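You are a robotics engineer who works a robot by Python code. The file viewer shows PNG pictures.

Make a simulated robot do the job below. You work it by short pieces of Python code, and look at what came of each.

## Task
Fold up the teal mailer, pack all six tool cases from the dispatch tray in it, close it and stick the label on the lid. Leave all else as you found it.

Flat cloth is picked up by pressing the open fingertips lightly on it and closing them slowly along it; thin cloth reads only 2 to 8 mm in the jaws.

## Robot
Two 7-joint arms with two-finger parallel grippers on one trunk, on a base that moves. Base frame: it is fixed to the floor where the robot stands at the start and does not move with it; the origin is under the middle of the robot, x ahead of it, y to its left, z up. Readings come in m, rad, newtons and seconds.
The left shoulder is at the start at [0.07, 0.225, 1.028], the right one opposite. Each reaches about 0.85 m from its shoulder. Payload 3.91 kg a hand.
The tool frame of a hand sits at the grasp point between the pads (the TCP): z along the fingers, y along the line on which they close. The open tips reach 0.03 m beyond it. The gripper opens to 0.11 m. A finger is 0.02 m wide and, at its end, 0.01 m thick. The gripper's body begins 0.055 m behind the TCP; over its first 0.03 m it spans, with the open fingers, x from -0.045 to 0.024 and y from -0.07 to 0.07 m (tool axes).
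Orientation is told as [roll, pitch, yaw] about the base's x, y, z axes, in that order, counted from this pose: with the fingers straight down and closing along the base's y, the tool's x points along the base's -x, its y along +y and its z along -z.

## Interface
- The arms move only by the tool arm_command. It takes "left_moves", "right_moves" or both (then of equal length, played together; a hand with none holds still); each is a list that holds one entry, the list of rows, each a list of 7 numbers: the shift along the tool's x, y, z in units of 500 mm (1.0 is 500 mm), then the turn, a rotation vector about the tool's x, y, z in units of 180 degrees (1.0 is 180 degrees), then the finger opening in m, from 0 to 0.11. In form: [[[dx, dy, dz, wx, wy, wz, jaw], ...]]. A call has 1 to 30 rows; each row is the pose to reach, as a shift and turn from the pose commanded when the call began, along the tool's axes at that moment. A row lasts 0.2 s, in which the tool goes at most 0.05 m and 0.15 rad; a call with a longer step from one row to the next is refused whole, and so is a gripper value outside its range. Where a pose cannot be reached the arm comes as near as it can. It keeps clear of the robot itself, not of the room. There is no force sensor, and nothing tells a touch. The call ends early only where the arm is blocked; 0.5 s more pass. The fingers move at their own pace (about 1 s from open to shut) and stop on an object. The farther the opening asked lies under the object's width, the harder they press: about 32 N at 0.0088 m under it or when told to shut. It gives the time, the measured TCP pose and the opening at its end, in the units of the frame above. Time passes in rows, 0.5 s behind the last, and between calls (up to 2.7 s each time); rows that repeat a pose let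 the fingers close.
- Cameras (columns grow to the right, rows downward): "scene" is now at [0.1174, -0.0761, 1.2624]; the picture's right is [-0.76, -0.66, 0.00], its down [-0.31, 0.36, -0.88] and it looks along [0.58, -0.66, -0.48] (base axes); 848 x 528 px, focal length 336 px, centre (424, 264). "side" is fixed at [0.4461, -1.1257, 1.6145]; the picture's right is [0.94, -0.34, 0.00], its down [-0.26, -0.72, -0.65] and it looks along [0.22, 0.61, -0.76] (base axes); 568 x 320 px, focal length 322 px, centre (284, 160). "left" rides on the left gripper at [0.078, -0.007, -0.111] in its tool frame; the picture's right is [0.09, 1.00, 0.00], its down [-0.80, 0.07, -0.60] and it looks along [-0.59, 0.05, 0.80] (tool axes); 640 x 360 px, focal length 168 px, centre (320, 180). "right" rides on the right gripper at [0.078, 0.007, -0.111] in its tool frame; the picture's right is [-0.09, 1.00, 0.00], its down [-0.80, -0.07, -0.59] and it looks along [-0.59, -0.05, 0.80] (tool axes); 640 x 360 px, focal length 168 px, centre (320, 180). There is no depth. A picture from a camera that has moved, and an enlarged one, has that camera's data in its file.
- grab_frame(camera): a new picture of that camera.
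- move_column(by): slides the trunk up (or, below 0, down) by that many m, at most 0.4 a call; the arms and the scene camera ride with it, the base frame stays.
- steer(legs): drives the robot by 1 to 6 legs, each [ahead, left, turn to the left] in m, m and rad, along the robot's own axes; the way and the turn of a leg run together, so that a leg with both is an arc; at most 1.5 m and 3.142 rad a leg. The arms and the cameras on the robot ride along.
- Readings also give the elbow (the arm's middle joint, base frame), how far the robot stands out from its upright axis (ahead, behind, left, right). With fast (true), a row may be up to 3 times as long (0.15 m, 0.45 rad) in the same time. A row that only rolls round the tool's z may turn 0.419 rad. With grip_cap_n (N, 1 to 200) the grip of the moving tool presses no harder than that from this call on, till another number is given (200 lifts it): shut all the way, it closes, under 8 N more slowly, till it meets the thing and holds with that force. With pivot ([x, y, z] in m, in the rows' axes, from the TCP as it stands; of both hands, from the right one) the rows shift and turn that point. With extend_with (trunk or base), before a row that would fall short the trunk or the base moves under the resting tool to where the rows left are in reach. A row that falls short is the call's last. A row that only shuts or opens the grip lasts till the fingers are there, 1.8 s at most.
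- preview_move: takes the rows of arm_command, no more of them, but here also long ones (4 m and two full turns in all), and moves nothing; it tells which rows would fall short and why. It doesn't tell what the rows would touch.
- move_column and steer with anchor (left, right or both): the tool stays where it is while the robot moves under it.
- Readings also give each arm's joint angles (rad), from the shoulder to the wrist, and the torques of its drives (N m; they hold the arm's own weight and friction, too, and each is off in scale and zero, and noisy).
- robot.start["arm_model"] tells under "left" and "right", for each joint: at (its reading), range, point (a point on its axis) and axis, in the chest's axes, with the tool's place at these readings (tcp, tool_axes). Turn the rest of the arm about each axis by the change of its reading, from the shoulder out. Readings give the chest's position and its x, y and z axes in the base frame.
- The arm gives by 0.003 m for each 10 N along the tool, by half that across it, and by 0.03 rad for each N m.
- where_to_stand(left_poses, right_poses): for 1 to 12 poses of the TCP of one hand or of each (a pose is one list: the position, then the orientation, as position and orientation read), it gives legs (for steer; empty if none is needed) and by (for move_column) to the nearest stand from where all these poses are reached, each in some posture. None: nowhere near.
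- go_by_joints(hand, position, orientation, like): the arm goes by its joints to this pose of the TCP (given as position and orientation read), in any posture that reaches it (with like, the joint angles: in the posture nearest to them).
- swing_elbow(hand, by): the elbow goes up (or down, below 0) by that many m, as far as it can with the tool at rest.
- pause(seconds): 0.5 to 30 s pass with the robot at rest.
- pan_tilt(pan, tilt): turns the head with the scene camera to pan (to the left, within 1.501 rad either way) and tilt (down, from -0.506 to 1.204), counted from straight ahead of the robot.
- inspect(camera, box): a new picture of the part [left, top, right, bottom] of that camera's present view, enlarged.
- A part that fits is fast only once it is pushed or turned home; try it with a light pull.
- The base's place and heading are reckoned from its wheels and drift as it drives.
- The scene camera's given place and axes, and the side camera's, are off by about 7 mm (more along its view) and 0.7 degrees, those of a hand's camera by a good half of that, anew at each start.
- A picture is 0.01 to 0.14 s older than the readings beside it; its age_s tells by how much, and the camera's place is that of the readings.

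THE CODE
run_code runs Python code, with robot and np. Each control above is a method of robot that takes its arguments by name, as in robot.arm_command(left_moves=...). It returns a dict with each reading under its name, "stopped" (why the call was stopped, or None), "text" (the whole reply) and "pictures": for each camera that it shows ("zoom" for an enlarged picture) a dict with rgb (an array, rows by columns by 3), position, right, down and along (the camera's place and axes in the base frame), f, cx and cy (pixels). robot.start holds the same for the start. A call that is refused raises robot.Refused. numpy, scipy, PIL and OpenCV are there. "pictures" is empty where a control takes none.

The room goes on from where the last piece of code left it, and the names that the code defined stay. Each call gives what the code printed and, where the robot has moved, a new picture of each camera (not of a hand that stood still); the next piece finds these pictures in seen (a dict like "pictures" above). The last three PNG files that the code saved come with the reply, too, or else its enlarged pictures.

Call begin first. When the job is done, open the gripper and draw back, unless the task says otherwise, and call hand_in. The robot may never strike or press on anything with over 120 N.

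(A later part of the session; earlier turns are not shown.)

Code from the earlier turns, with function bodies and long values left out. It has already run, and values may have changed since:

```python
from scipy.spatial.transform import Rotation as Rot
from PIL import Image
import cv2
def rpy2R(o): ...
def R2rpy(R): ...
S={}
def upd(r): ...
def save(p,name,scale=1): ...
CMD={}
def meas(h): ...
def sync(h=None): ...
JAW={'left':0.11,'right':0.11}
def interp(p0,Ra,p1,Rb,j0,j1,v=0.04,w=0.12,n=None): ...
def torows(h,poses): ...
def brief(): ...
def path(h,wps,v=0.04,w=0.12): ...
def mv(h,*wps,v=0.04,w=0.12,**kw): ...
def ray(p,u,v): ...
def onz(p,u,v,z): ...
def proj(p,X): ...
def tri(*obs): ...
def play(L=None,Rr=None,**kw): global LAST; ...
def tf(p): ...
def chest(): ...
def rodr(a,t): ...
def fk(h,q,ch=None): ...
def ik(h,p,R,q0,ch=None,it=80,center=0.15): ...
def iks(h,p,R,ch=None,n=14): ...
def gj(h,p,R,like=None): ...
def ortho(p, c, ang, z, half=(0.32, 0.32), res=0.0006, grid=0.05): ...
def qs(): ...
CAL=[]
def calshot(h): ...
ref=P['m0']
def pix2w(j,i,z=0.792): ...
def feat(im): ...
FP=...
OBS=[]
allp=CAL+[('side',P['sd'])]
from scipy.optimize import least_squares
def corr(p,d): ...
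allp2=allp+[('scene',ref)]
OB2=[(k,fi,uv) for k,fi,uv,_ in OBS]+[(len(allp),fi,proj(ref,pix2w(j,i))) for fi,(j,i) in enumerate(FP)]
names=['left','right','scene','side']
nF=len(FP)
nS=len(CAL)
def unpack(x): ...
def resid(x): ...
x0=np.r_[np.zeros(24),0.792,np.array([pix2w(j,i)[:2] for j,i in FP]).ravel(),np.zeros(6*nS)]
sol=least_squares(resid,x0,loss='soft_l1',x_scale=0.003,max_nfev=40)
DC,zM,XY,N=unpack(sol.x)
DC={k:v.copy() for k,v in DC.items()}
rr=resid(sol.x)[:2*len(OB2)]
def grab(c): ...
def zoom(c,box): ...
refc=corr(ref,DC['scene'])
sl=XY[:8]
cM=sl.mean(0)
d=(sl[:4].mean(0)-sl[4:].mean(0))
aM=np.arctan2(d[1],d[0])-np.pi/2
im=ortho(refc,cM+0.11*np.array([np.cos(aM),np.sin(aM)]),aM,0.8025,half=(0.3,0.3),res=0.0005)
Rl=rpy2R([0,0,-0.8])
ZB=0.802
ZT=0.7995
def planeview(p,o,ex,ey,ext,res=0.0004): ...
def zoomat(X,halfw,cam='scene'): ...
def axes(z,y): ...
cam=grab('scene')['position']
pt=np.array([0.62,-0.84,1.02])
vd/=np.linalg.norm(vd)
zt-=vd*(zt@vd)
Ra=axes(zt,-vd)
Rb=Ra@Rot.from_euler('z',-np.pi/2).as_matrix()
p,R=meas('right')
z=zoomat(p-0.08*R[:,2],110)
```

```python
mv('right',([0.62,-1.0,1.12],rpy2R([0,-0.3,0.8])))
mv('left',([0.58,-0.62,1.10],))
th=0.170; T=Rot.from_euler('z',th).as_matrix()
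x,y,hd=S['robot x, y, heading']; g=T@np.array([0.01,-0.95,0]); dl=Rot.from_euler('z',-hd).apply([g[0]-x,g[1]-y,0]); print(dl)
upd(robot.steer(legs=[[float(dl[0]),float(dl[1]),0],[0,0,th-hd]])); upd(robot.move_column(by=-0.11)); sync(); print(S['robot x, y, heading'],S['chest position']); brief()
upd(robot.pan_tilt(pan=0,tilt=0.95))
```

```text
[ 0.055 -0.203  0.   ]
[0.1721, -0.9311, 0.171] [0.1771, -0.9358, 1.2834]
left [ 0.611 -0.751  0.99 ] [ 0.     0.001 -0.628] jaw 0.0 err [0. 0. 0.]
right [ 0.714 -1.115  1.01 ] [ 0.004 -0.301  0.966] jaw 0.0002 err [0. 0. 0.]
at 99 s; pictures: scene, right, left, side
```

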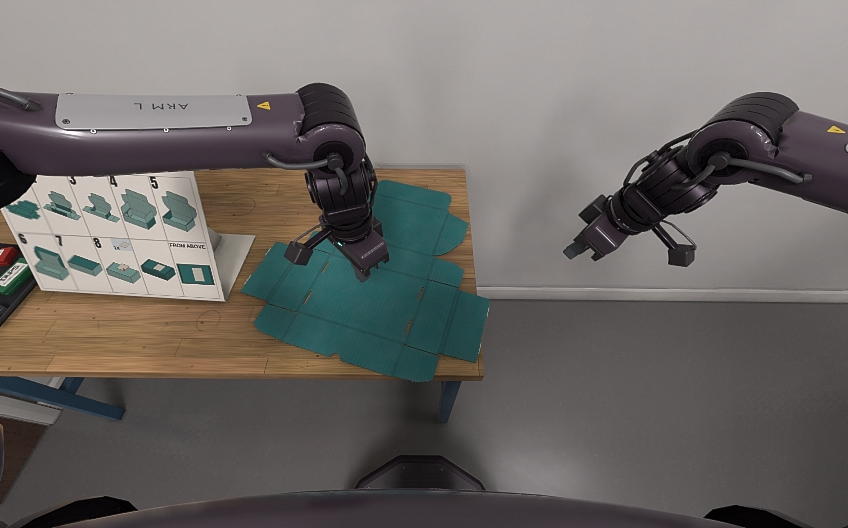

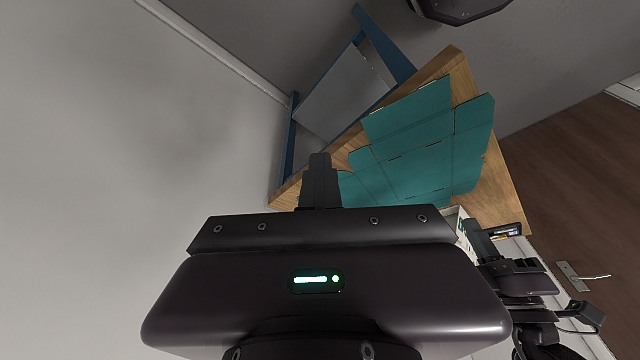

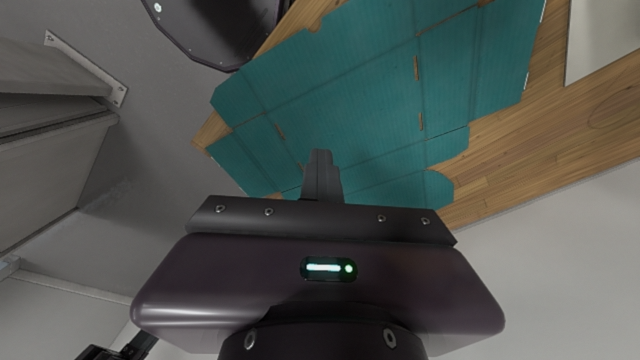

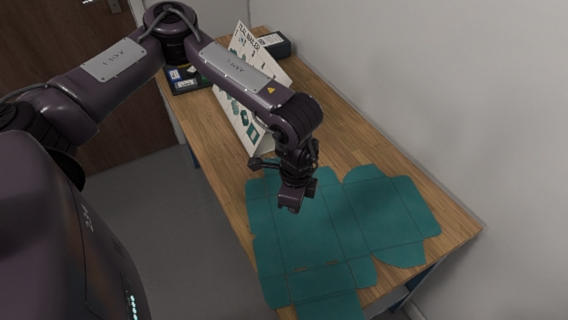

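```python
def mir(pts): return [(x,-y) for x,y in pts]
ear=[(84.5,122.5),(84.5,197),(87,199.5),(134,199.5),(146,175),(150,122.5)]
PAN={ # name: parent, hinge point, hinge axis, polygon (flat mm)
'base':(None,None,None,[(-81.3,-125.5),(81.3,-125.5),(81.3,125.5),(-81.3,125.5)]),
'F':('base',(-81.3,0),(0,1),[(-81.3,-122.5),(-81.3,122.5),(-152,122.5),(-152,10),(-143,5),(-143,-5),(-152,-10),(-152,-122.5)]),
'B':('base',(81.3,0),(0,-1),[(81.3,-122.5),(81.3,122.5),(152.5,122.5),(152.5,-122.5)]),
'FL':('F',(0,122.5),(1,0),[(-x,y) for x,y in ear]),'FR':('F',(0,-122.5),(-1,0),[(-x,-y) for x,y in ear]),
'BL':('B',(0,122.5),(1,0),ear),'BR':('B',(0,-122.5),(-1,0),mir(ear)),
'lid':('B',(152.5,0),(0,-1),[(152.5,-114),(152.5,114),(311,114),(311,-114)]),
'tuck':('lid',(311,0),(0,-1),[(311,-109),(311,109),(358,109),(370,104),(375,92),(375,-92),(370,-104),(358,-109)])}
dust=[(155,114),(157,124),(163,136),(177,150),(197,164),(220,176),(283,176),(304,114)]
for s,n in ((1,'L'),(-1,'R')):
    m=(lambda q:q) if s>0 else mir
    PAN[n]=('base',(0,s*125.5),(s,0),m([(-82,125.5),(82,125.5),(82,197),(-82,197)]))
    PAN[n+'s']=(n,(0,s*197),(s,0),m([(-79,197),(79,197),(79,203.5),(-79,203.5)]))
    PAN[n+'i']=(n+'s',(0,s*203.5),(s,0),m([(-79,203.5),(79,203.5),(76,272),(-76,272)]))
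    PAN['D'+n]=('lid',(0,s*114),(s,0),m(dust))
HZ=-0.0012
ST={k:0.0 for k in PAN if k!='base'}; ST.update(x=cM[0],y=cM[1],a=aM,z=ZB,rx=0.,ry=0.)
def frames(st):
    Rb=Rot.from_euler('xyz',[st['rx'],st['ry'],st['a']]).as_matrix()
    F={'base':(Rb,np.array([st['x'],st['y'],st['z']]))}
    for n,(par,hp,ax,_) in PAN.items():
        if par is None: continue
        Rp,tp=F[par]; h=np.array([hp[0]/1000,hp[1]/1000,HZ]); Rr=rodr(np.array([ax[0],ax[1],0.]),np.radians(st[n]))
        F[n]=(Rp@Rr,tp+Rp@(h-Rr@h))
    return F
def W(n,x,y,z=0,st=None):
    R,t=frames(st or ST)[n]; return R@(np.array([x,y,z])/1000)+t
def M(x,y,z=0): return W('base',x,y,z)
def MR(): return frames(ST)['base'][0]
def toM(p):
    R,t=frames(ST)['base']; return np.round(R.T@(np.array(p)-t)*1000,1)
def polys(st,z=0):
    F=frames(st); return {n:(np.c_[np.array(PAN[n][3]),np.full(len(PAN[n][3]),z)]/1000)@F[n][0].T+F[n][1] for n in PAN}
def overlay(p,st=None,name=None,scale=1):
    im=np.ascontiguousarray(p['rgb']).astype(np.uint8).copy()
    if scale!=1: im=cv2.resize(im,None,fx=scale,fy=scale,interpolation=cv2.INTER_CUBIC)
    for n,q in polys(st or ST).items():
        if ((q-p['position'])@p['along']).min()<0.02: continue
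        cv2.polylines(im,[np.round((proj(p,q)*scale-0.5)*8).astype(np.int32)],True,(255,200,0),1,cv2.LINE_AA,3)
    if name: Image.fromarray(im).save(name)
    return im
from matplotlib.path import Path as MPath
```

```text
Traceback (most recent call last):
  File "code21", line 45, in <module>
    from matplotlib.path import Path as MPath
ModuleNotFoundError: No module named 'matplotlib'
at 99 s; pictures: none, as the robot has not moved
```

```python
from scipy.ndimage import map_coordinates
def inpoly(poly,xy):
    poly=np.array(poly); x,y=xy[:,0],xy[:,1]; ins=np.zeros(len(xy),bool)
    for (x1,y1),(x2,y2) in zip(poly,np.roll(poly,-1,0)):
        if y1!=y2: ins^=((y1>y)!=(y2>y))&(x<(x2-x1)*(y-y1)/(y2-y1)+x1)
    return ins
SAMP=[]
def addline(n,a,b):
    a,b=np.array(a,float),np.array(b,float); L=np.linalg.norm(b-a); k=max(1,int(L/5))
    for i in range(k): SAMP.append((n,a+(b-a)*(i+0.5)/k,(b-a)/L))
for n,(par,hp,ax,pl) in PAN.items():
    for a,b in zip(pl,pl[1:]+pl[:1]): addline(n,a,b)
for sx in(1,-1):
    for sy in(1,-1):
        pl=[(sx*26.5,sy*117),(sx*60,sy*117),(sx*60,sy*121.5),(sx*26.5,sy*121.5)]
        for a,b in zip(pl,pl[1:]+pl[:1]): addline('base',a,b)
SN=np.array([s[0] for s in SAMP]); SP=np.c_[np.array([s[1] for s in SAMP]),np.full(len(SAMP),-0.6)]/1000; SD=np.c_[np.array([s[2] for s in SAMP]),np.zeros(len(SAMP))]
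SIDX={n:np.where(SN==n)[0] for n in PAN}
def sampw(st):
    F=frames(st); X=np.zeros_like(SP); D=np.zeros_like(SP)
    for n,i in SIDX.items(): X[i]=SP[i]@F[n][0].T+F[n][1]; D[i]=SD[i]@F[n][0].T
    return X,D,F
def visible(X,F,o):
    vis=np.ones(len(X),bool)
    for n in PAN:
        R,t=F[n]; ol=R.T@(o-t); Xl=(X-t)@R
        with np.errstate(all='ignore'): s=ol[2]/(ol[2]-Xl[:,2])
        hit=ol+(Xl-ol)*s[:,None]; dist=np.linalg.norm(Xl-ol,axis=1)
        c=(s>0)&((1-s)*dist>0.004)&(SN!=n)
        vis&=~(c&inpoly(PAN[n][3],np.nan_to_num(hit[:,:2])*1000))
    return vis
def tealness(p):
    im=cv2.GaussianBlur(np.asarray(p['rgb']).astype(np.float32),(0,0),0.8)
    return (im[...,1]-im[...,0])/(im[...,1]+im[...,0]+20), im.sum(-1)/3, (im[...,0]-im[...,2])/(im[...,0]+im[...,2]+20)
def fit(pics,keys,rngs=(0.012,0.006,0.003,0.002),st=None,verbose=True,only=None):
    st=dict(st or ST); TT=[tealness(p) for p in pics]
    sc=np.array([0.001 if k in'xyz' else (0.01 if k in('a','rx','ry') else 1.0) for k in keys])
    for rg in rngs:
        X,D,F=sampw(st); obs=[]
        for p,(Tn,G,_) in zip(pics,TT):
            dep=(X-p['position'])@p['along']; H,Wd=Tn.shape
            uv=proj(p,X); d2=proj(p,X+D*0.001)-uv; d2/=np.linalg.norm(d2,axis=1)[:,None]+1e-9; nr=np.c_[-d2[:,1],d2[:,0]]
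            ok=visible(X,F,p['position'])&(dep>0.03)&(uv[:,0]>3)&(uv[:,0]<Wd-3)&(uv[:,1]>3)&(uv[:,1]<H-3)
            if only: ok&=np.isin(SN,only)
            i=np.where(ok)[0]; ppm=p['f']/dep[i]
            ts=np.linspace(-1,1,41); off=np.maximum(rg*ppm,2.5)[:,None]*ts
            def smp(A,o): return map_coordinates(A,[uv[i,1,None]+nr[i,1,None]*o-0.5,uv[i,0,None]+nr[i,0,None]*o-0.5],order=1,mode='nearest')
            a,b=smp(Tn,off-1.5),smp(Tn,off+1.5); ga,gb=smp(G,off-1.5),smp(G,off+1.5)
            gr=(np.abs(a-b)+0.5*np.abs(ga-gb)/(ga+gb+20))*(np.maximum(a,b)>0.12)
            j=(gr*(1-0.3*ts**2)).argmax(1); g=gr[np.arange(len(i)),j]; good=(g>0.06)&(j>0)&(j<40)
            tgt=uv[i]+nr[i]*off[np.arange(len(i)),j][:,None]
            obs.append((p,i[good],tgt[good],nr[i][good],ppm[good]))
        x0=np.array([st[k] for k in keys])
        def res(x):
            s=dict(st); s.update(zip(keys,x0+x*sc)); X,_,_=sampw(s)
            return np.concatenate([((proj(p,X[i])-tg)*nr).sum(1)/ppm*1000 for p,i,tg,nr,ppm in obs]+[x*0.02])
        so=least_squares(res,np.zeros(len(keys)),loss='cauchy',f_scale=max(0.7,rg*200),max_nfev=15)
        st.update(zip(keys,map(float,x0+so.x*sc)))
    if verbose: print({k:round(st[k],4 if k in('x','y','z','a','rx','ry') else 1) for k in keys},'n',len(so.fun),'inl',round(float(np.mean(np.abs(so.fun)<1.2)),2))
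    return st
z1=zoomat(M(40,0,0),190); l1=zoom('left',[130,0,510,214])
s1=fit([z1],['x','y','a'],rngs=(0.02,0.012,0.006,0.003)); s2=fit([l1],['x','y','a'],st=s1); s3=fit([z1,l1],['x','y','a','z'],st=s1)
overlay(z1,s1,'a.png'); overlay(l1,s1,'b.png')
```

```text
{'x': 0.6608, 'y': -0.7176, 'a': -0.1198} n 587 inl 0.88
{'x': 0.6594, 'y': -0.7182, 'a': -0.1208} n 424 inl 0.77
{'x': 0.6597, 'y': -0.718, 'a': -0.1203, 'z': 0.8036} n 974 inl 0.88
at 99 s; pictures: a.png, b.png
```

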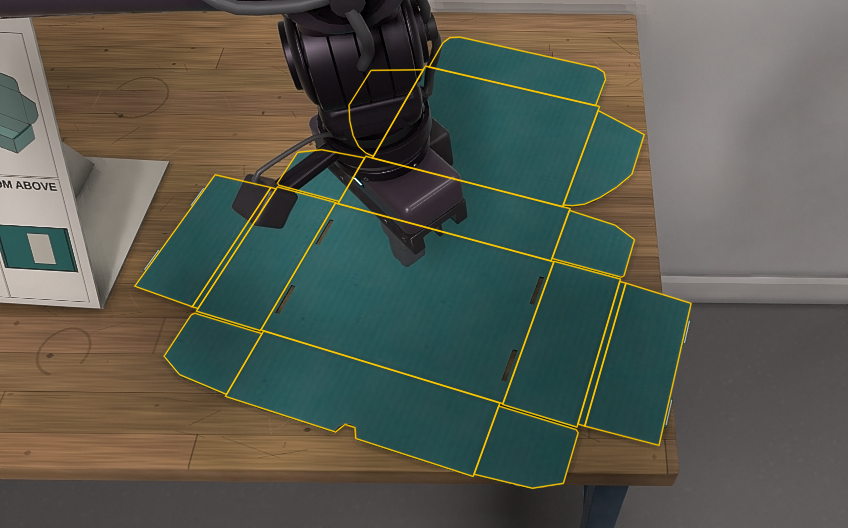

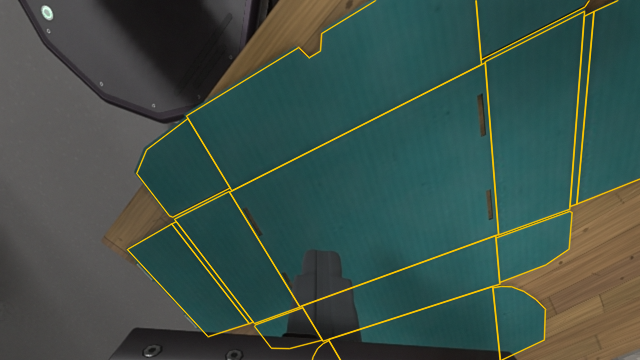

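```python
ST=s1; ST['x']=0.660; ST['y']=-0.718
for u,v in ((676,474),(0,467),(635,14)): print(np.round(T.T@onz(z1,u,v,ZT),4))
def toT(p): return np.round(T.T@np.array(p),4)
def Rz(a): return Rot.from_euler('z',a).as_matrix()
def down(yaw): return rpy2R([0,0,yaw])
def slide(h,loc,yawoff,tx,ty,ta,jaw=0.11,press=0.003,lift=0.03):
    p0=M(loc[0],loc[1]); a0=ST['a']
    mv(h,(np.r_[p0[:2],max(CMD[h][0][2],0.86)],down(a0+yawoff),jaw),(np.r_[p0[:2],0.845],))
    mv(h,(np.r_[p0[:2],0.832-press],),v=0.008)
    st=dict(ST); st.update(x=tx,y=ty,a=ta); p1=W('base',loc[0],loc[1],0,st)
    ok=mv(h,(np.r_[p1[:2],0.832-press],down(ta+yawoff)),v=0.012,w=0.04); brief()
    if lift: mv(h,(np.r_[p1[:2],0.832+lift],),v=0.02)
    ST.update(st)
g=T@np.array([0.356+0.10,-1.072+0.13,0]); print(g)
slide('left',(10,0),-np.pi/2,g[0],g[1],th); qs()
z1=zoomat(M(40,0,0),220); ST=fit([z1],['x','y','a'],rngs=(0.02,0.012,0.006,0.003)); overlay(z1,ST,'a.png')
```

```text
[ 0.355 -1.071  0.799]
[ 0.352 -0.476  0.799]
[ 0.97  -1.07   0.799]
[ 0.609 -0.851  0.   ]
left [ 0.619 -0.85   0.833] [ 0.001  0.    -1.402] jaw 0.1095 err [ 0.3 -0.1  3.8]
right [ 0.713 -1.116  1.009] [ 0.003 -0.3    0.966] jaw 0.0002 err [-0.9 -0.6 -1.7]
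qL [ 1.487  0.157 -1.995  1.438 -1.121 -0.026  1.29 ] qR [ 1.836  1.126 -1.974  1.861 -1.08   0.084  1.513]
{'x': 0.6149, 'y': -0.8522, 'a': 0.2091} n 149 inl 0.48
at 107 s; pictures: scene, left, side, a.png
```

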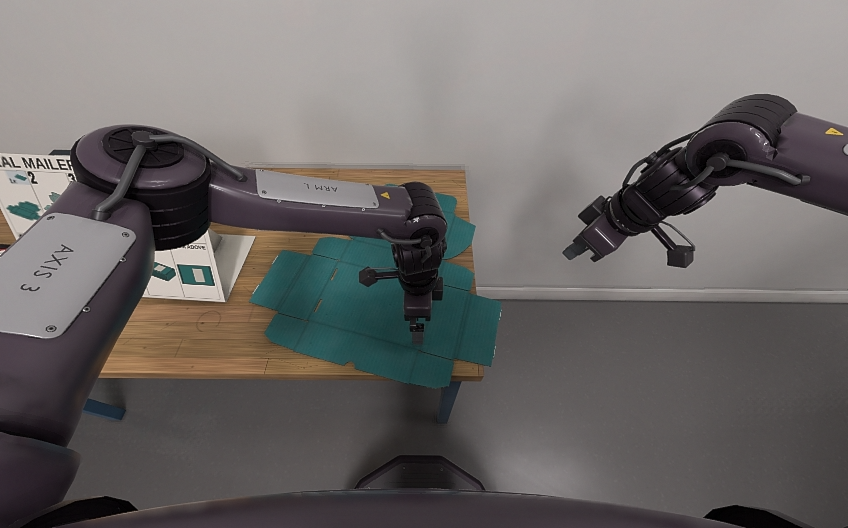

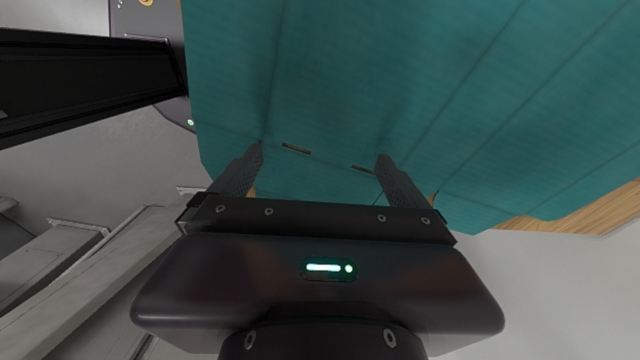

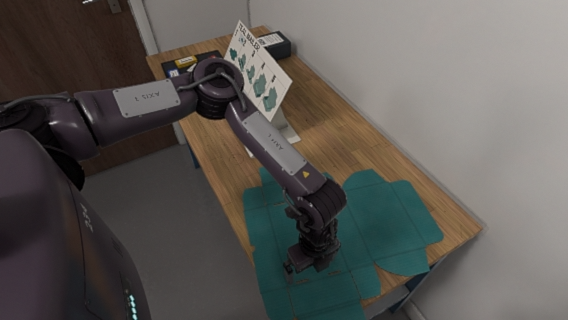

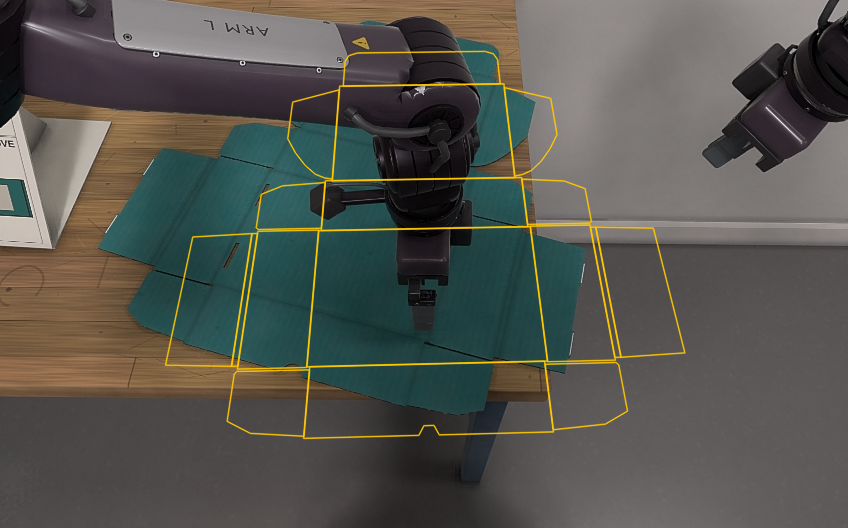

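```python
mv('left',(CMD['left'][0]+[0,0,0.08],),(T@np.array([0.45,-0.68,1.0]),))
def initfit(p,pts,keys,st=None):
    st=dict(st or ST); x0=np.array([st[k] for k in keys]); sc=np.array([0.001 if k in'xyz' else (0.01 if k in('a','rx','ry') else 1.0) for k in keys])
    def res(x):
        s=dict(st); s.update(zip(keys,x0+x*sc))
        return np.concatenate([proj(q[0] if len(q)==6 else p,W(*q[-5:-2],0,s))-q[-2:] for q in pts]+[x*0.002])
    so=least_squares(res,np.zeros(len(keys))); st.update(zip(keys,map(float,x0+so.x*sc)))
    print({k:round(st[k],4 if k in('x','y','z','a','rx','ry') else 1) for k in keys},np.round(so.fun[:2*len(pts)],1)); return st
ST=initfit(z1,[('Li',-76,272,99,249),('Li',76,272,162,149),('Ri',76,-272,585,250),('Ri',-76,-272,565,373)],['x','y','a'])
z1=zoomat(M(40,0,0),220); ST=fit([z1],['x','y','a']); overlay(z1,ST,'a.png')
print(toT(M(0,-272)),toT(M(76,-272)),toT(M(-76,-272)))
def prev(h,*wps):
    poses=[];p,R=CMD[h];j=JAW[h]
    for w in wps:
        p=np.array(w[0],float) if w[0] is not None else p; R=w[1] if len(w)>1 and w[1] is not None else R; poses.append((p,R,j))
    t=robot.preview_move(**{h+'_moves':[torows(h,poses)]})['text']; print('PREV',t); return 'fall short' not in t or 'no row' in t
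ex,ey,ez=MR().T
for sg in(1,-1):
    Rp=axes(ey,sg*ez); pg=M(30,-282,-1.2)
    print(Rp[:,0],[ (np.round(o[0],2),round(o[1],2)) for o in iks('right',pg,Rp)])
    prev('right',(pg-0.06*ey+0.1*ez,Rp),(pg-0.06*ey,),(pg,))
```

```text
{'x': 0.6499, 'y': -0.7466, 'a': -0.0842} [-1.3  0.3  0.9 -0.7  0.2 -1.3  0.3  1. ]
{'x': 0.651, 'y': -0.7463, 'a': -0.0862} n 649 inl 0.88
[ 0.446 -1.109  0.802] [ 0.52  -1.128  0.802] [ 0.373 -1.089  0.802]
[-0.996  0.086  0.   ] [(array([ 0.46,  0.67, -1.06,  0.85, -0.61,  1.21,  1.73]), np.float64(0.8)), (array([ 0.47,  0.72, -1.22,  0.93, -0.17,  1.22,  2.08]), np.float64(0.79)), (array([ 0.74,  0.17,  1.44,  0.07,  1.34, -1.9 , -2.15]), np.float64(0.04)), (array([ 0.52,  0.47, -1.66,  0.47,  1.22,  1.25, -3.  ]), np.float64(0.0))]
PREV every row is in reach
[ 0.996 -0.086 -0.   ] [(array([ 0.53,  0.7 , -1.51,  0.88,  0.51,  1.21, -0.52]), np.float64(0.8)), (array([ 0.46,  0.69, -1.12,  0.89, -0.44,  1.21, -1.28]), np.float64(0.79))]
PREV every row is in reach
at 109 s; pictures: scene, left, side, a.png
```

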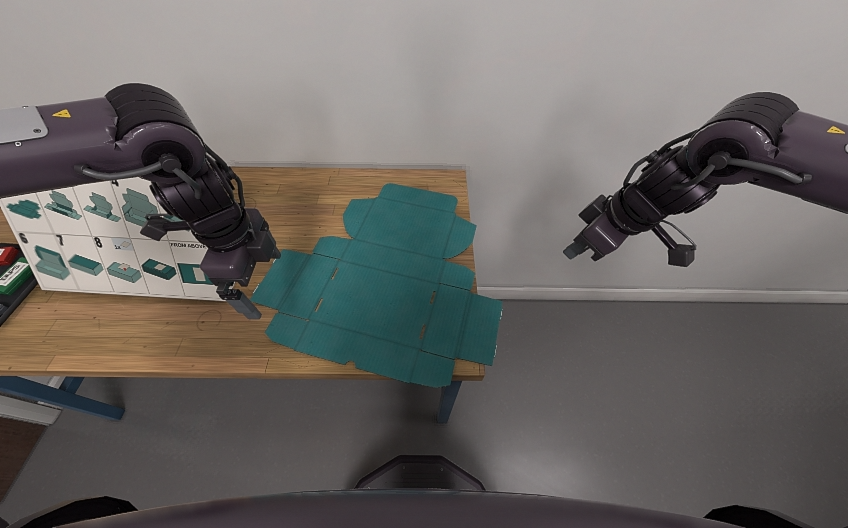

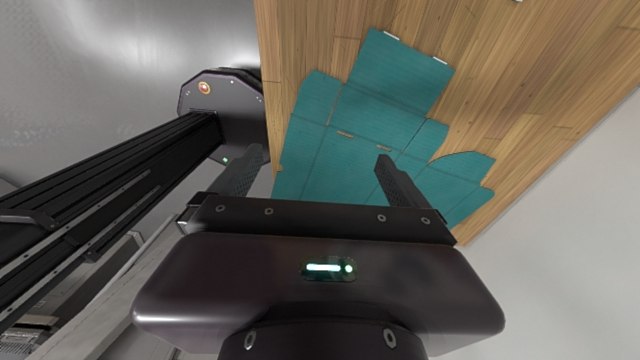

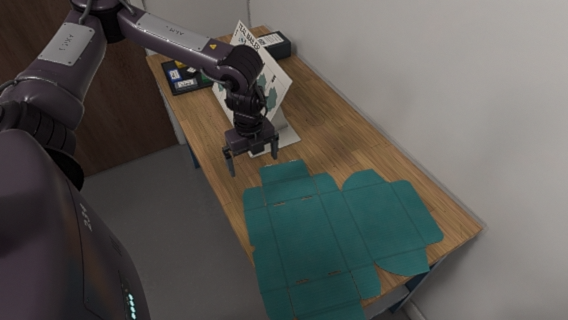

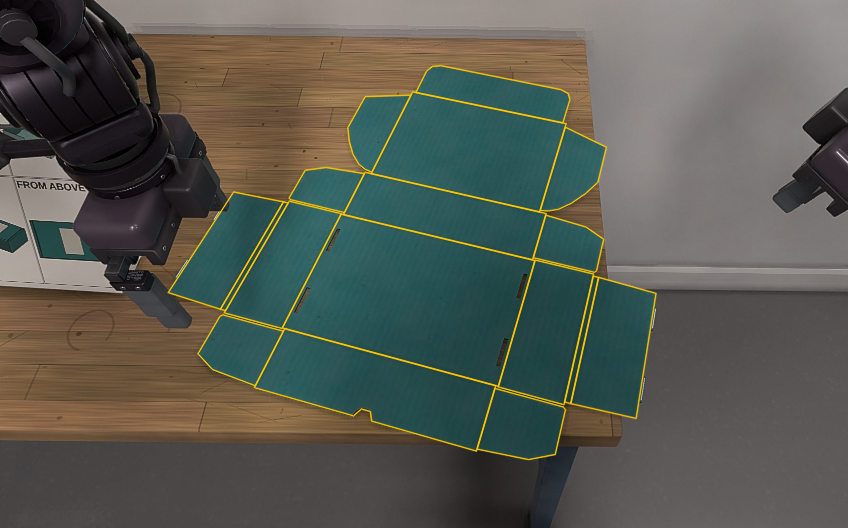

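```python
mv('left',(T@np.array([0.45,-0.72,1.08]),))
upd(robot.move_column(by=-0.07)); sync()
ex,ey,ez=MR().T
Rp=axes(ey,ez); pg=M(0,-274,-1.2)
stg=dict(ST); g=T@np.array([0.354+0.10,-1.071+0.13,0]); stg.update(x=g[0],y=g[1],a=th)
Rg=Rz(th-ST['a'])@Rp; pgg=W('base',0,-274,-1.2,stg)
if prev('right',(pg-0.06*ey+0.1*ez,Rp),(pg-0.06*ey,),(pg,),(pgg,Rg)):
    mv('right',(pg-0.06*ey+0.1*ez,Rp,0.03),(pg-0.06*ey,)); mv('right',(pg,),v=0.02); brief(); qs()
save(zoom('right',[200,60,440,220]),'a.png')
```

```text
PREV every row is in reach
left [ 0.565 -0.632  1.01 ] [-0.003 -0.007 -1.405] jaw 0.1095 err [ 0.3  0.  -0.5]
right [ 0.629 -1.021  0.801] [ 1.567  0.005 -0.085] jaw 0.0299 err [ 1.2 -2.1  0.4]
qL [ 2.19   0.874 -2.128  2.002 -1.351  0.325  1.049] qR [ 0.681  0.977 -1.712  1.37   0.538  0.97   2.618]
at 117 s; pictures: scene, right, left, side, a.png
```

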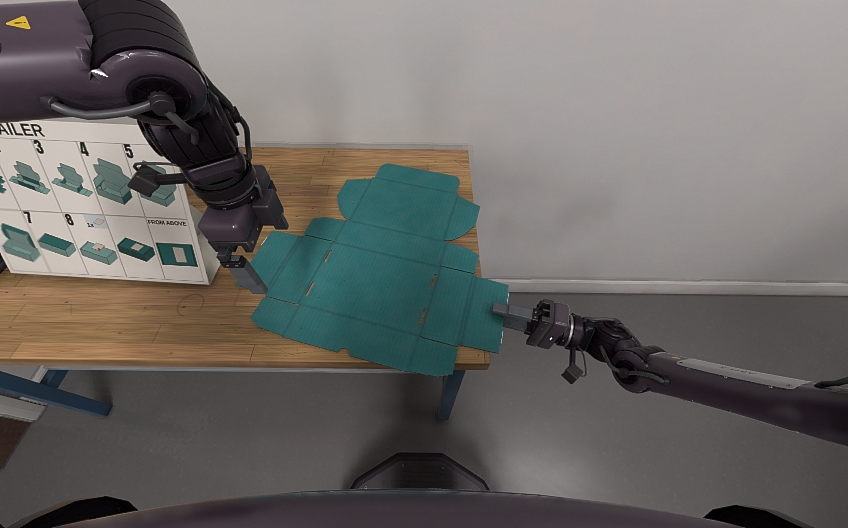

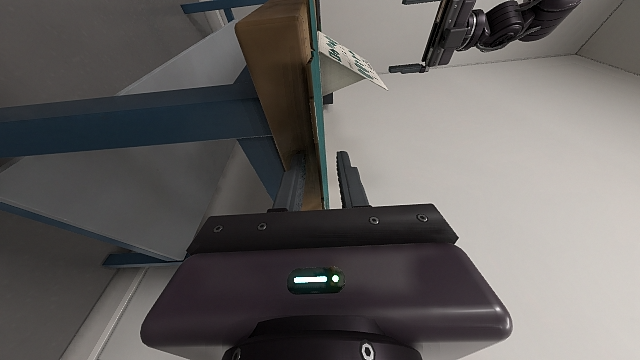

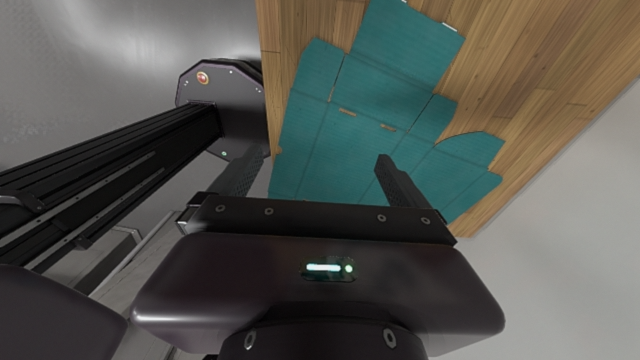

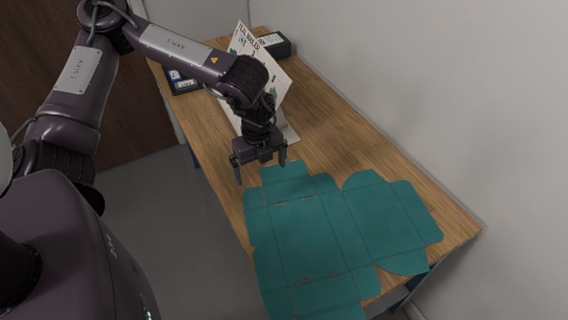

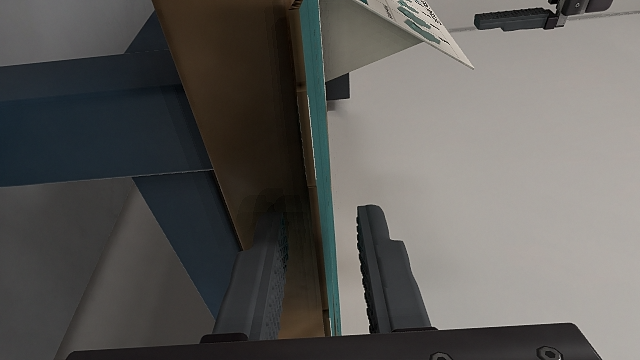

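```python
mv('right',(None,None,0.0)); print(S['right_grip_width'])
mv('right',(pgg+[0,0,0.001],Rg),v=0.012,w=0.03); brief()
ST=dict(stg)
z1=zoomat(M(40,0,0),240); ST=fit([z1],['x','y','a']); overlay(z1,ST,'a.png')
```

```text
0.0022
left [ 0.565 -0.632  1.01 ] [-0.003 -0.007 -1.405] jaw 0.1095 err [ 0.4 -0.3 -0.5]
right [ 0.655 -1.123  0.802] [1.568 0.002 0.173] jaw 0.002 err [ 1.9 -2.1  0.5]
{'x': 0.6061, 'y': -0.8515, 'a': 0.1739} n 635 inl 0.89
at 120 s; pictures: scene, right, side, a.png
```

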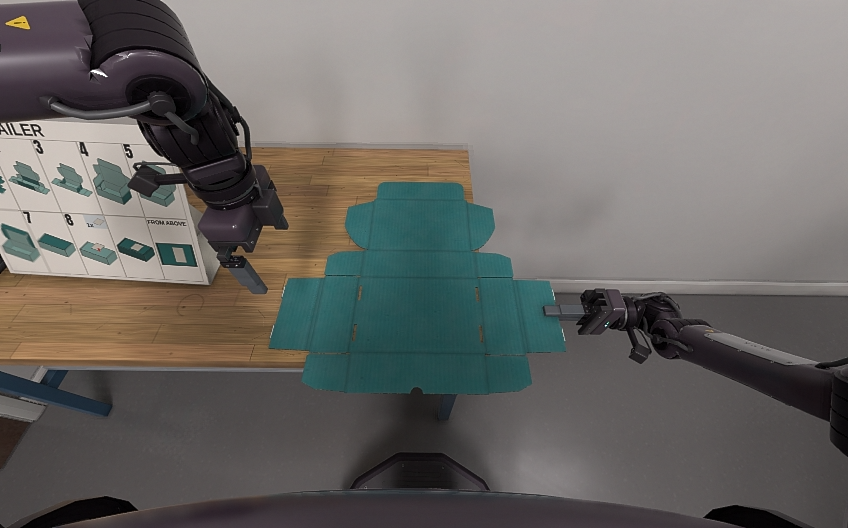

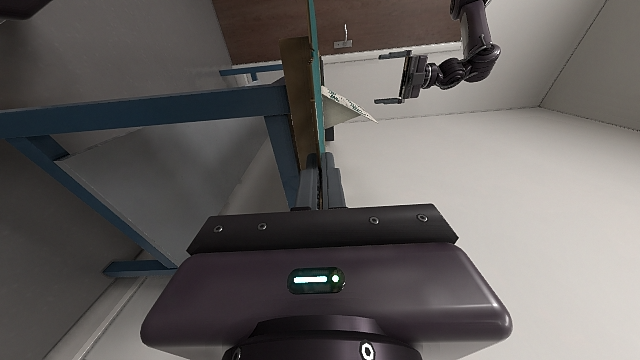

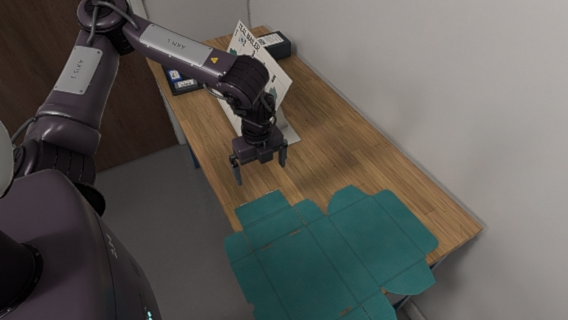

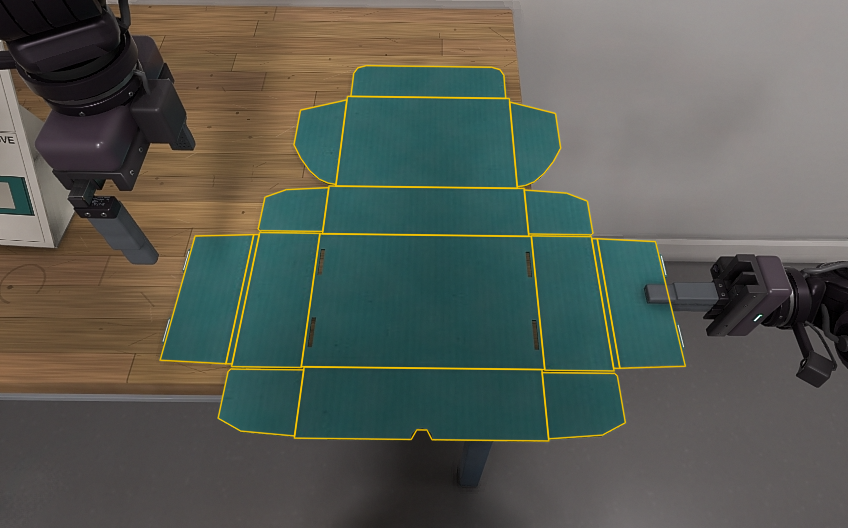

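```python
def boxpts(x0,x1,y0,y1,z0,z1,s):
    g=[np.linspace(a,b,max(2,int(np.ceil((b-a)/s))+1)) for a,b in((x0,x1),(y0,y1),(z0,z1))]
    X,Y,Z=np.meshgrid(*g,indexing='ij'); m=(X==x0)|(X==x1)|(Y==y0)|(Y==y1)|(Z==z0)|(Z==z1)
    return np.c_[X[m],Y[m],Z[m]]
def cylpts(r,z0,z1):
    return np.array([(r*np.cos(t),r*np.sin(t),z) for t in np.linspace(0,6.283,24,endpoint=False) for z in np.arange(z0,z1+1,10)])
_HC={}
def handpts(jaw):
    j=round(jaw*500)
    if j not in _HC:
        parts={}
        for s,n in((1,'f+'),(-1,'f-')):
            parts[n]=np.vstack([boxpts(-10,10,j,j+10,2,30,2.5),boxpts(-11,11,j,j+14,-55,2,2.5)])*[1,s,1]
        w=max(56,j+15)
        parts['body']=np.vstack([boxpts(-24,24,-56,56,-102,-55,6),boxpts(-14,14,-w,w,-75,-50,6),boxpts(-46,-23,-17,17,-93,-58,6),cylpts(36,-160,-100),cylpts(48,-230,-160)])
        parts['cam']=np.vstack([boxpts(68,100,-24,24,-142,-108,8),boxpts(30,70,-10,10,-132,-120,8)])
        _HC[j]={k:v/1000 for k,v in parts.items()}
    return _HC[j]
def pdist(poly,q):
    poly=np.array(poly,float); xy=q[:,:2]; d=np.full(len(q),1e9)
    for a,b in zip(poly,np.roll(poly,-1,0)):
        t=np.clip((xy-a)@(b-a)/((b-a)@(b-a)),0,1); d=np.minimum(d,np.linalg.norm(xy-a-t[:,None]*(b-a),axis=1))
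    d[inpoly(poly,xy)]=0
    return np.hypot(d,np.maximum(np.abs(q[:,2]+1.25)-1.25,0))
TAB=dict(x0=0.354,x1=0.99,y0=-1.071,y1=0.32)
def clear(pose,st=None,thr=12):
    p,R,j=pose; F=frames(st or ST); out={}
    for k,v in handpts(j).items():
        X=v@R.T+p
        for n in PAN:
            q=(X-F[n][1])@F[n][0]*1000; q=q[np.abs(q[:,2])<thr+3]
            if len(q):
                d=pdist(PAN[n][3],q).min()
                if d<thr: out[k+':'+n]=round(float(d),1)
        Xt=X@T; e=np.maximum(np.maximum(np.array([TAB['x0'],TAB['y0'],0.76])-Xt,Xt-np.array([TAB['x1'],TAB['y1'],ZT])),0)
        d=np.linalg.norm(e,axis=1).min()*1000
        if d<thr: out[k+':table']=round(float(d),1)
    return out
def hh(pl,pr):
    from scipy.spatial import cKDTree
    A=np.vstack(list(handpts(pl[2]).values()))@pl[1].T+pl[0]; B=np.vstack(list(handpts(pr[2]).values()))@pr[1].T+pr[0]
    return round(cKDTree(A).query(B)[0].min()*1000)
def pushed(pose,n,st=None,parts=('f+','f-','body','cam'),lo=-60,hi=200):
    # fold angle to which the hand pushes panel n from its outer side
    st=dict(st or ST); st[n]=0; R,t=frames(st)[n]; par,hp,ax,pl=PAN[n]
    ax=np.array([ax[0],ax[1],0.]); out=np.cross([0,0,1.],ax); h=np.array([hp[0],hp[1],HZ*1000])
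    X=np.vstack([handpts(pose[2])[k] for k in parts])@pose[1].T+pose[0]; q=(X-t)@R*1000-h
    u=q@out; w=q[:,2]; r=np.hypot(u,w); s=q@ax
    xy=(h+np.outer(r,out)+np.outer(s,ax))[:,:2]; m=inpoly(pl,xy)
    a=np.degrees(np.arctan2(w,u)+np.arcsin(np.minimum(1.25/np.maximum(r,1.3),1))); a=np.where(a<-120,a+360,a); m&=(a>lo)&(a<hi)
    if not m.any(): return None
    i=np.argmax(np.where(m,a,-999)); return round(float(a[i]),1),round(float(r[i])),round(float(s[i]))
def tipPose(tip,R,j=0.0): return (np.array(tip)-0.03*R[:,2],R,j)
def hold(h,x,y,yawoff,jaw=0.0,press=0.003):
    p0=M(x,y); mv(h,(np.r_[p0[:2],max(0.93,CMD[h][0][2]-0.05)],down(ST['a']+yawoff),jaw),(np.r_[p0[:2],0.845],)); mv(h,(np.r_[p0[:2],0.832-press],),v=0.008)
hold('left',10,60,-np.pi/2,0.06)
mv('right',(None,None,0.04)); mv('right',(CMD['right'][0]-0.07*MR()[:,1],),v=0.02); brief()
z1=zoomat(M(40,0,0),240); r1=grab('right'); ST=fit([z1,r1],['x','y','a','R','Ri','F','FR','BR']); overlay(r1,ST,'a.png',2)
```

```text
left [ 0.609 -0.792  0.834] [ 0.001  0.003 -1.398] jaw 0.0595 err [ 3.2 -1.1  4.5]
right [ 0.667 -1.192  0.8  ] [1.567 0.001 0.17 ] jaw 0.0402 err [ 1.6 -1.9 -1.3]
{'x': 0.607, 'y': -0.8515, 'a': 0.1699, 'R': 0.7, 'Ri': 0.6, 'F': -1.0, 'FR': -0.8, 'BR': 0.5} n 813 inl 0.74
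at 127 s; pictures: scene, right, left, side, a.png
```

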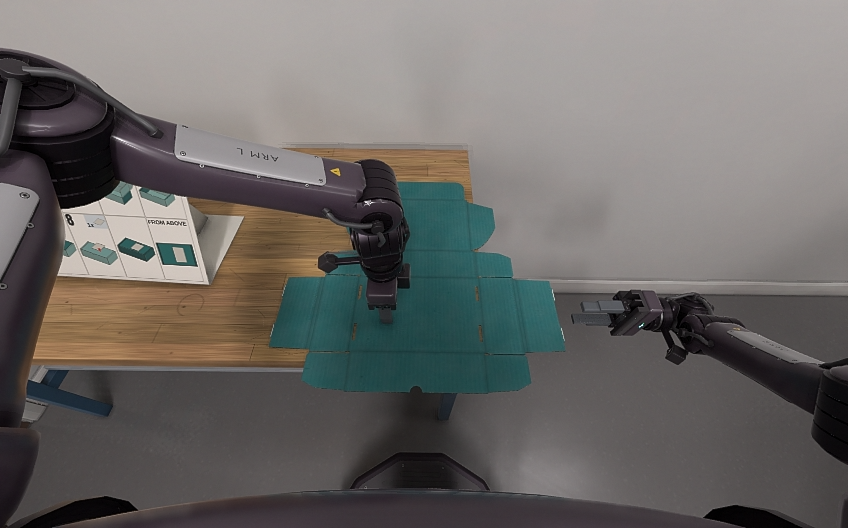

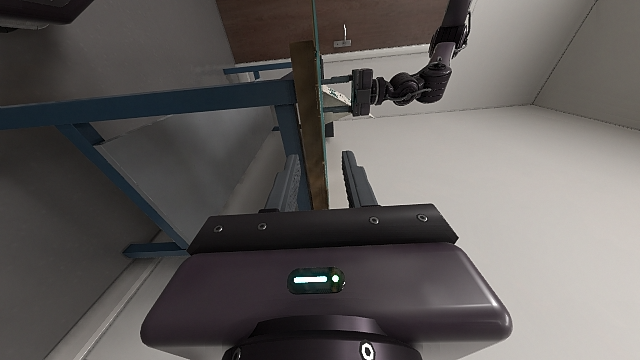

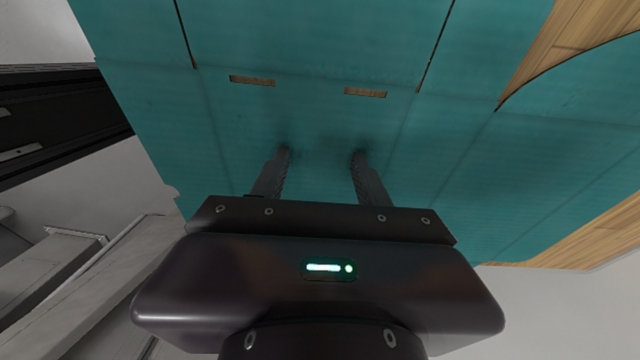

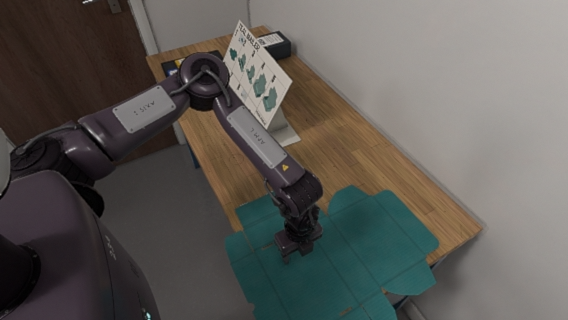

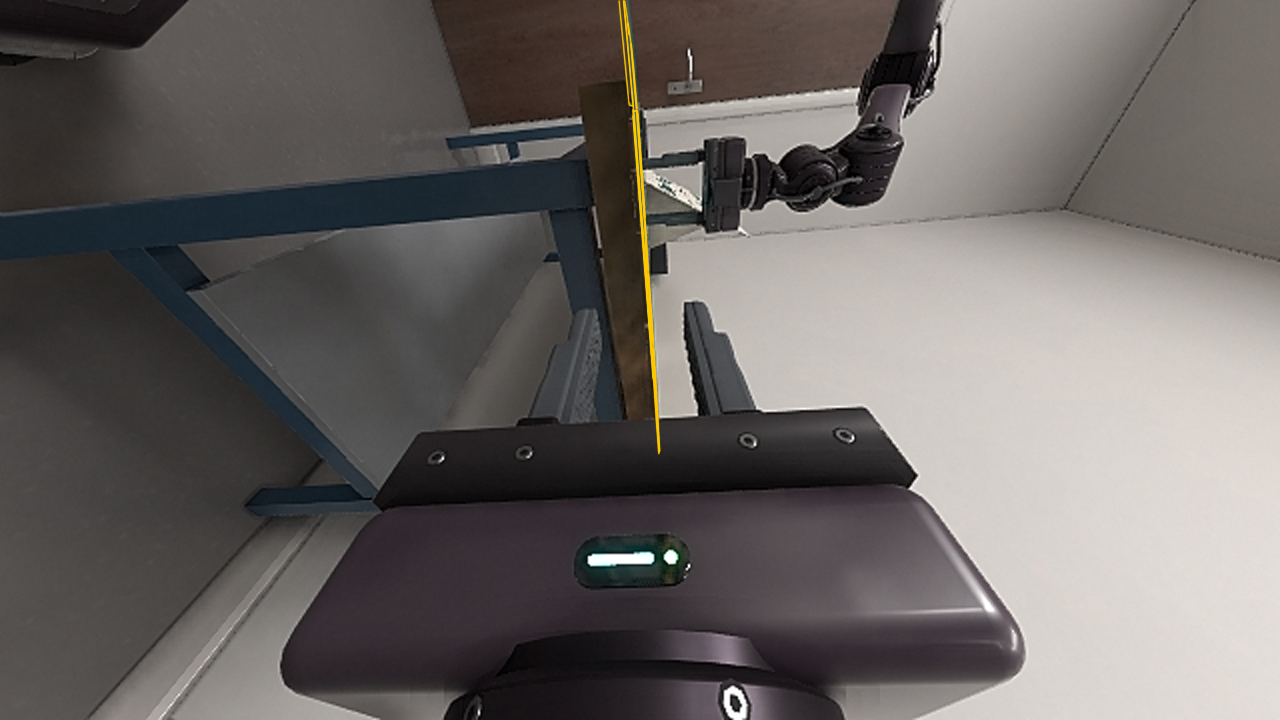

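```python
for k in ('R','Ri','F','FR','BR'): ST[k]=0.
def ax2(z,x):
    z=np.array(z,float);z/=np.linalg.norm(z); x=np.array(x,float); x=x-z*(x@z); x/=np.linalg.norm(x); return np.array([x,np.cross(z,x),z]).T
def dirv(az,el): az,el=np.radians([az,el]); return np.array([np.cos(az)*np.cos(el),np.sin(az)*np.cos(el),-np.sin(el)])
def hingept(n,ang,r,s,st=None):
    st=dict(st or ST); st[n]=ang; par,hp,ax,pl=PAN[n]; ax=np.array([ax[0],ax[1],0.]); out=np.cross([0,0,1.],ax)
    q=np.array([hp[0],hp[1],HZ*1000])+out*r+ax*s; return W(n,*q,st)
def pushpose(n,ang,r,s,R,j=0.0,st=None,parts=('f+','f-')):
    phi=ang-14
    for i in range(6):
        pose=tipPose(hingept(n,phi,r,s,st),R,j); a=pushed(pose,n,st,parts,lo=ang-70,hi=ang+70)
        if a is None: return pose
        phi+=ang-a[0]
        if abs(ang-a[0])<0.2: break
    return tipPose(hingept(n,phi,r,s,st),R,j)
def dense(h,poses,v=0.012,w=0.06):
    return path(h,[(p,R,j) for p,R,j in poses],v,w)
def go(h,poses,v=0.012,w=0.06,**kw):
    s=dense(h,poses,v,w); return play(L=s,**kw) if h=='left' else play(Rr=s,**kw)
def cur(h): return (CMD[h][0],CMD[h][1],JAW[h])
RF=MR()@ax2(dirv(10,30),[0,-1,0])
plan=[pushpose('F',a,55,-60,RF) for a in (-8,0,15,30,45,60,75,90,100,110)]
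for a,ps in zip((-8,0,15,30,45,60,75,90,100,110),plan):
    st=dict(ST);st['F']=a; print(a,toM(ps[0]+0.03*RF[:,2]),pushed(ps,'F'),clear(ps,st),hh(cur('left'),ps))
pre=[(M(-150,-340,20),MR()@ax2(dirv(60,15),[0,0,-1])),(M(-230,-200,10),RF),(plan[0][0]-0.04*MR()[:,0],RF)]
pre=[(M(-60,-350,60),CMD['right'][1]),(M(-200,-250,60),RF),(plan[0][0]-0.04*MR()[:,0],RF)]
prev('right',*pre,*[(p,R) for p,R,j in plan])
```

```text
-8 [-106.4  -60.   -50.2] (-4.0, 71, -78) {'f+:F': 10.0, 'f+:table': 10.1, 'f-:F': 0.0, 'f-:table': 0.2} 129
0 [-125.9  -60.   -33.5] (0.4, 71, -60) {'f-:F': 0.0} 137
15 [-136.2  -60.    -3.7] (15.0, 71, -73) {'f+:F': 9.9, 'f-:F': 0.0} 140
30 [-133.6  -60.    15.9] (30.0, 71, -58) {'f+:F': 9.9, 'f-:F': 0.0} 132
45 [-127.4  -60.    28.8] (45.0, 55, -70) {'f+:F': 9.7, 'f-:F': 0.0} 123
60 [-117.5  -60.    40.2] (60.0, 58, -70) {'f+:F': 8.6, 'f-:F': 0.0} 114
75 [-104.5  -60.    48.7] (75.0, 60, -70) {'f+:F': 7.1, 'f-:F': 0.0} 104
90 [-89.  -60.   53.3] (90.0, 62, -70) {'f+:F': 5.1, 'f-:F': 0.0} 96
100 [-77.8 -60.   53.7] (100.0, 64, -70) {'f+:F': 3.4, 'f-:F': 0.0} 92
110 [-66.9 -60.   51.9] (109.9, 64, -70) {'f+:F': 1.8, 'f-:F': 0.0} 88
PREV every row is in reach
at 127 s; pictures: scene, side
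```

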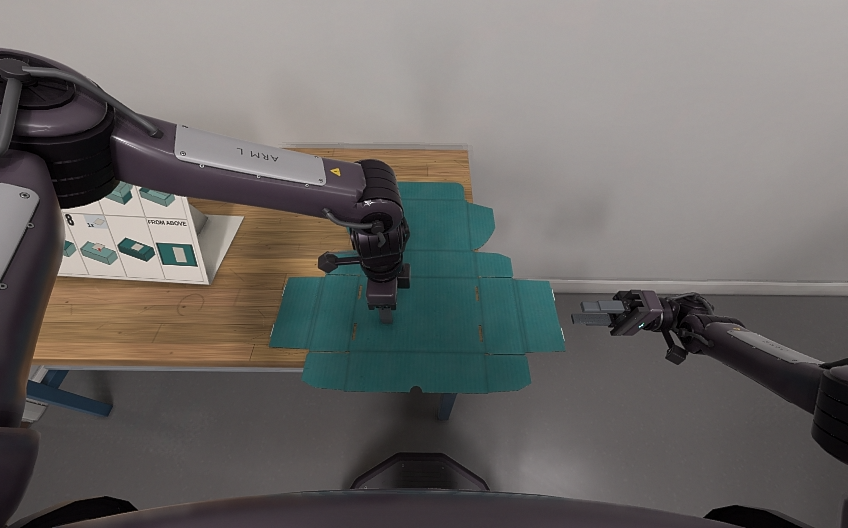

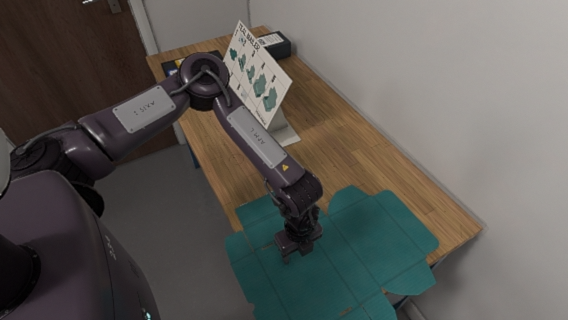

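```python
s0=tipPose(M(-185,-60,-30),RF); s1=tipPose(M(-138,-60,-28),RF)
print(clear(s0),clear(s1))
ap=path('right',[(pre[0][0],pre[0][1],0.0),(pre[1][0],RF),(M(-235,-80,40),RF),(s0[0],RF)])
print([c for c in map(clear,ap) if c])
ok=play(Rr=ap); qs()
if ok:
    ok=go('right',[s1]+plan[2:]); brief()
    zA=zoomat(M(0,0,0),200); st=dict(ST); st['F']=110; stA=fit([zA,grab('left')],['x','y','a','F','FL','FR'],st=st)
    mv('right',(CMD['right'][0]-0.07*MR()[:,0]+[0,0,0.01],),v=0.012)
    zB=zoomat(M(0,0,0),200); overlay(zA,stA,'a.png'); save(zB,'b.png')
```

```text
{} {'f-:F': 1.4}
[]
qL [ 1.716  0.293 -2.152  1.66  -1.023  0.091  1.353] qR [-0.625  0.529 -1.124  2.072  1.03  -0.103 -1.484]
left [ 0.61  -0.793  0.833] [ 0.001  0.003 -1.387] jaw 0.0593 err [ 4.4 -2.8  4. ]
right [ 0.529 -0.935  0.87 ] [-1.042 -0.081  1.869] jaw 0.0002 err [ 2.4 -3.9  0.7]
{'x': 0.6112, 'y': -0.8517, 'a': 0.2041, 'F': 105.0, 'FL': -1.6, 'FR': -1.6} n 871 inl 0.79
at 144 s; pictures: scene, right, side, a.png, b.png
```

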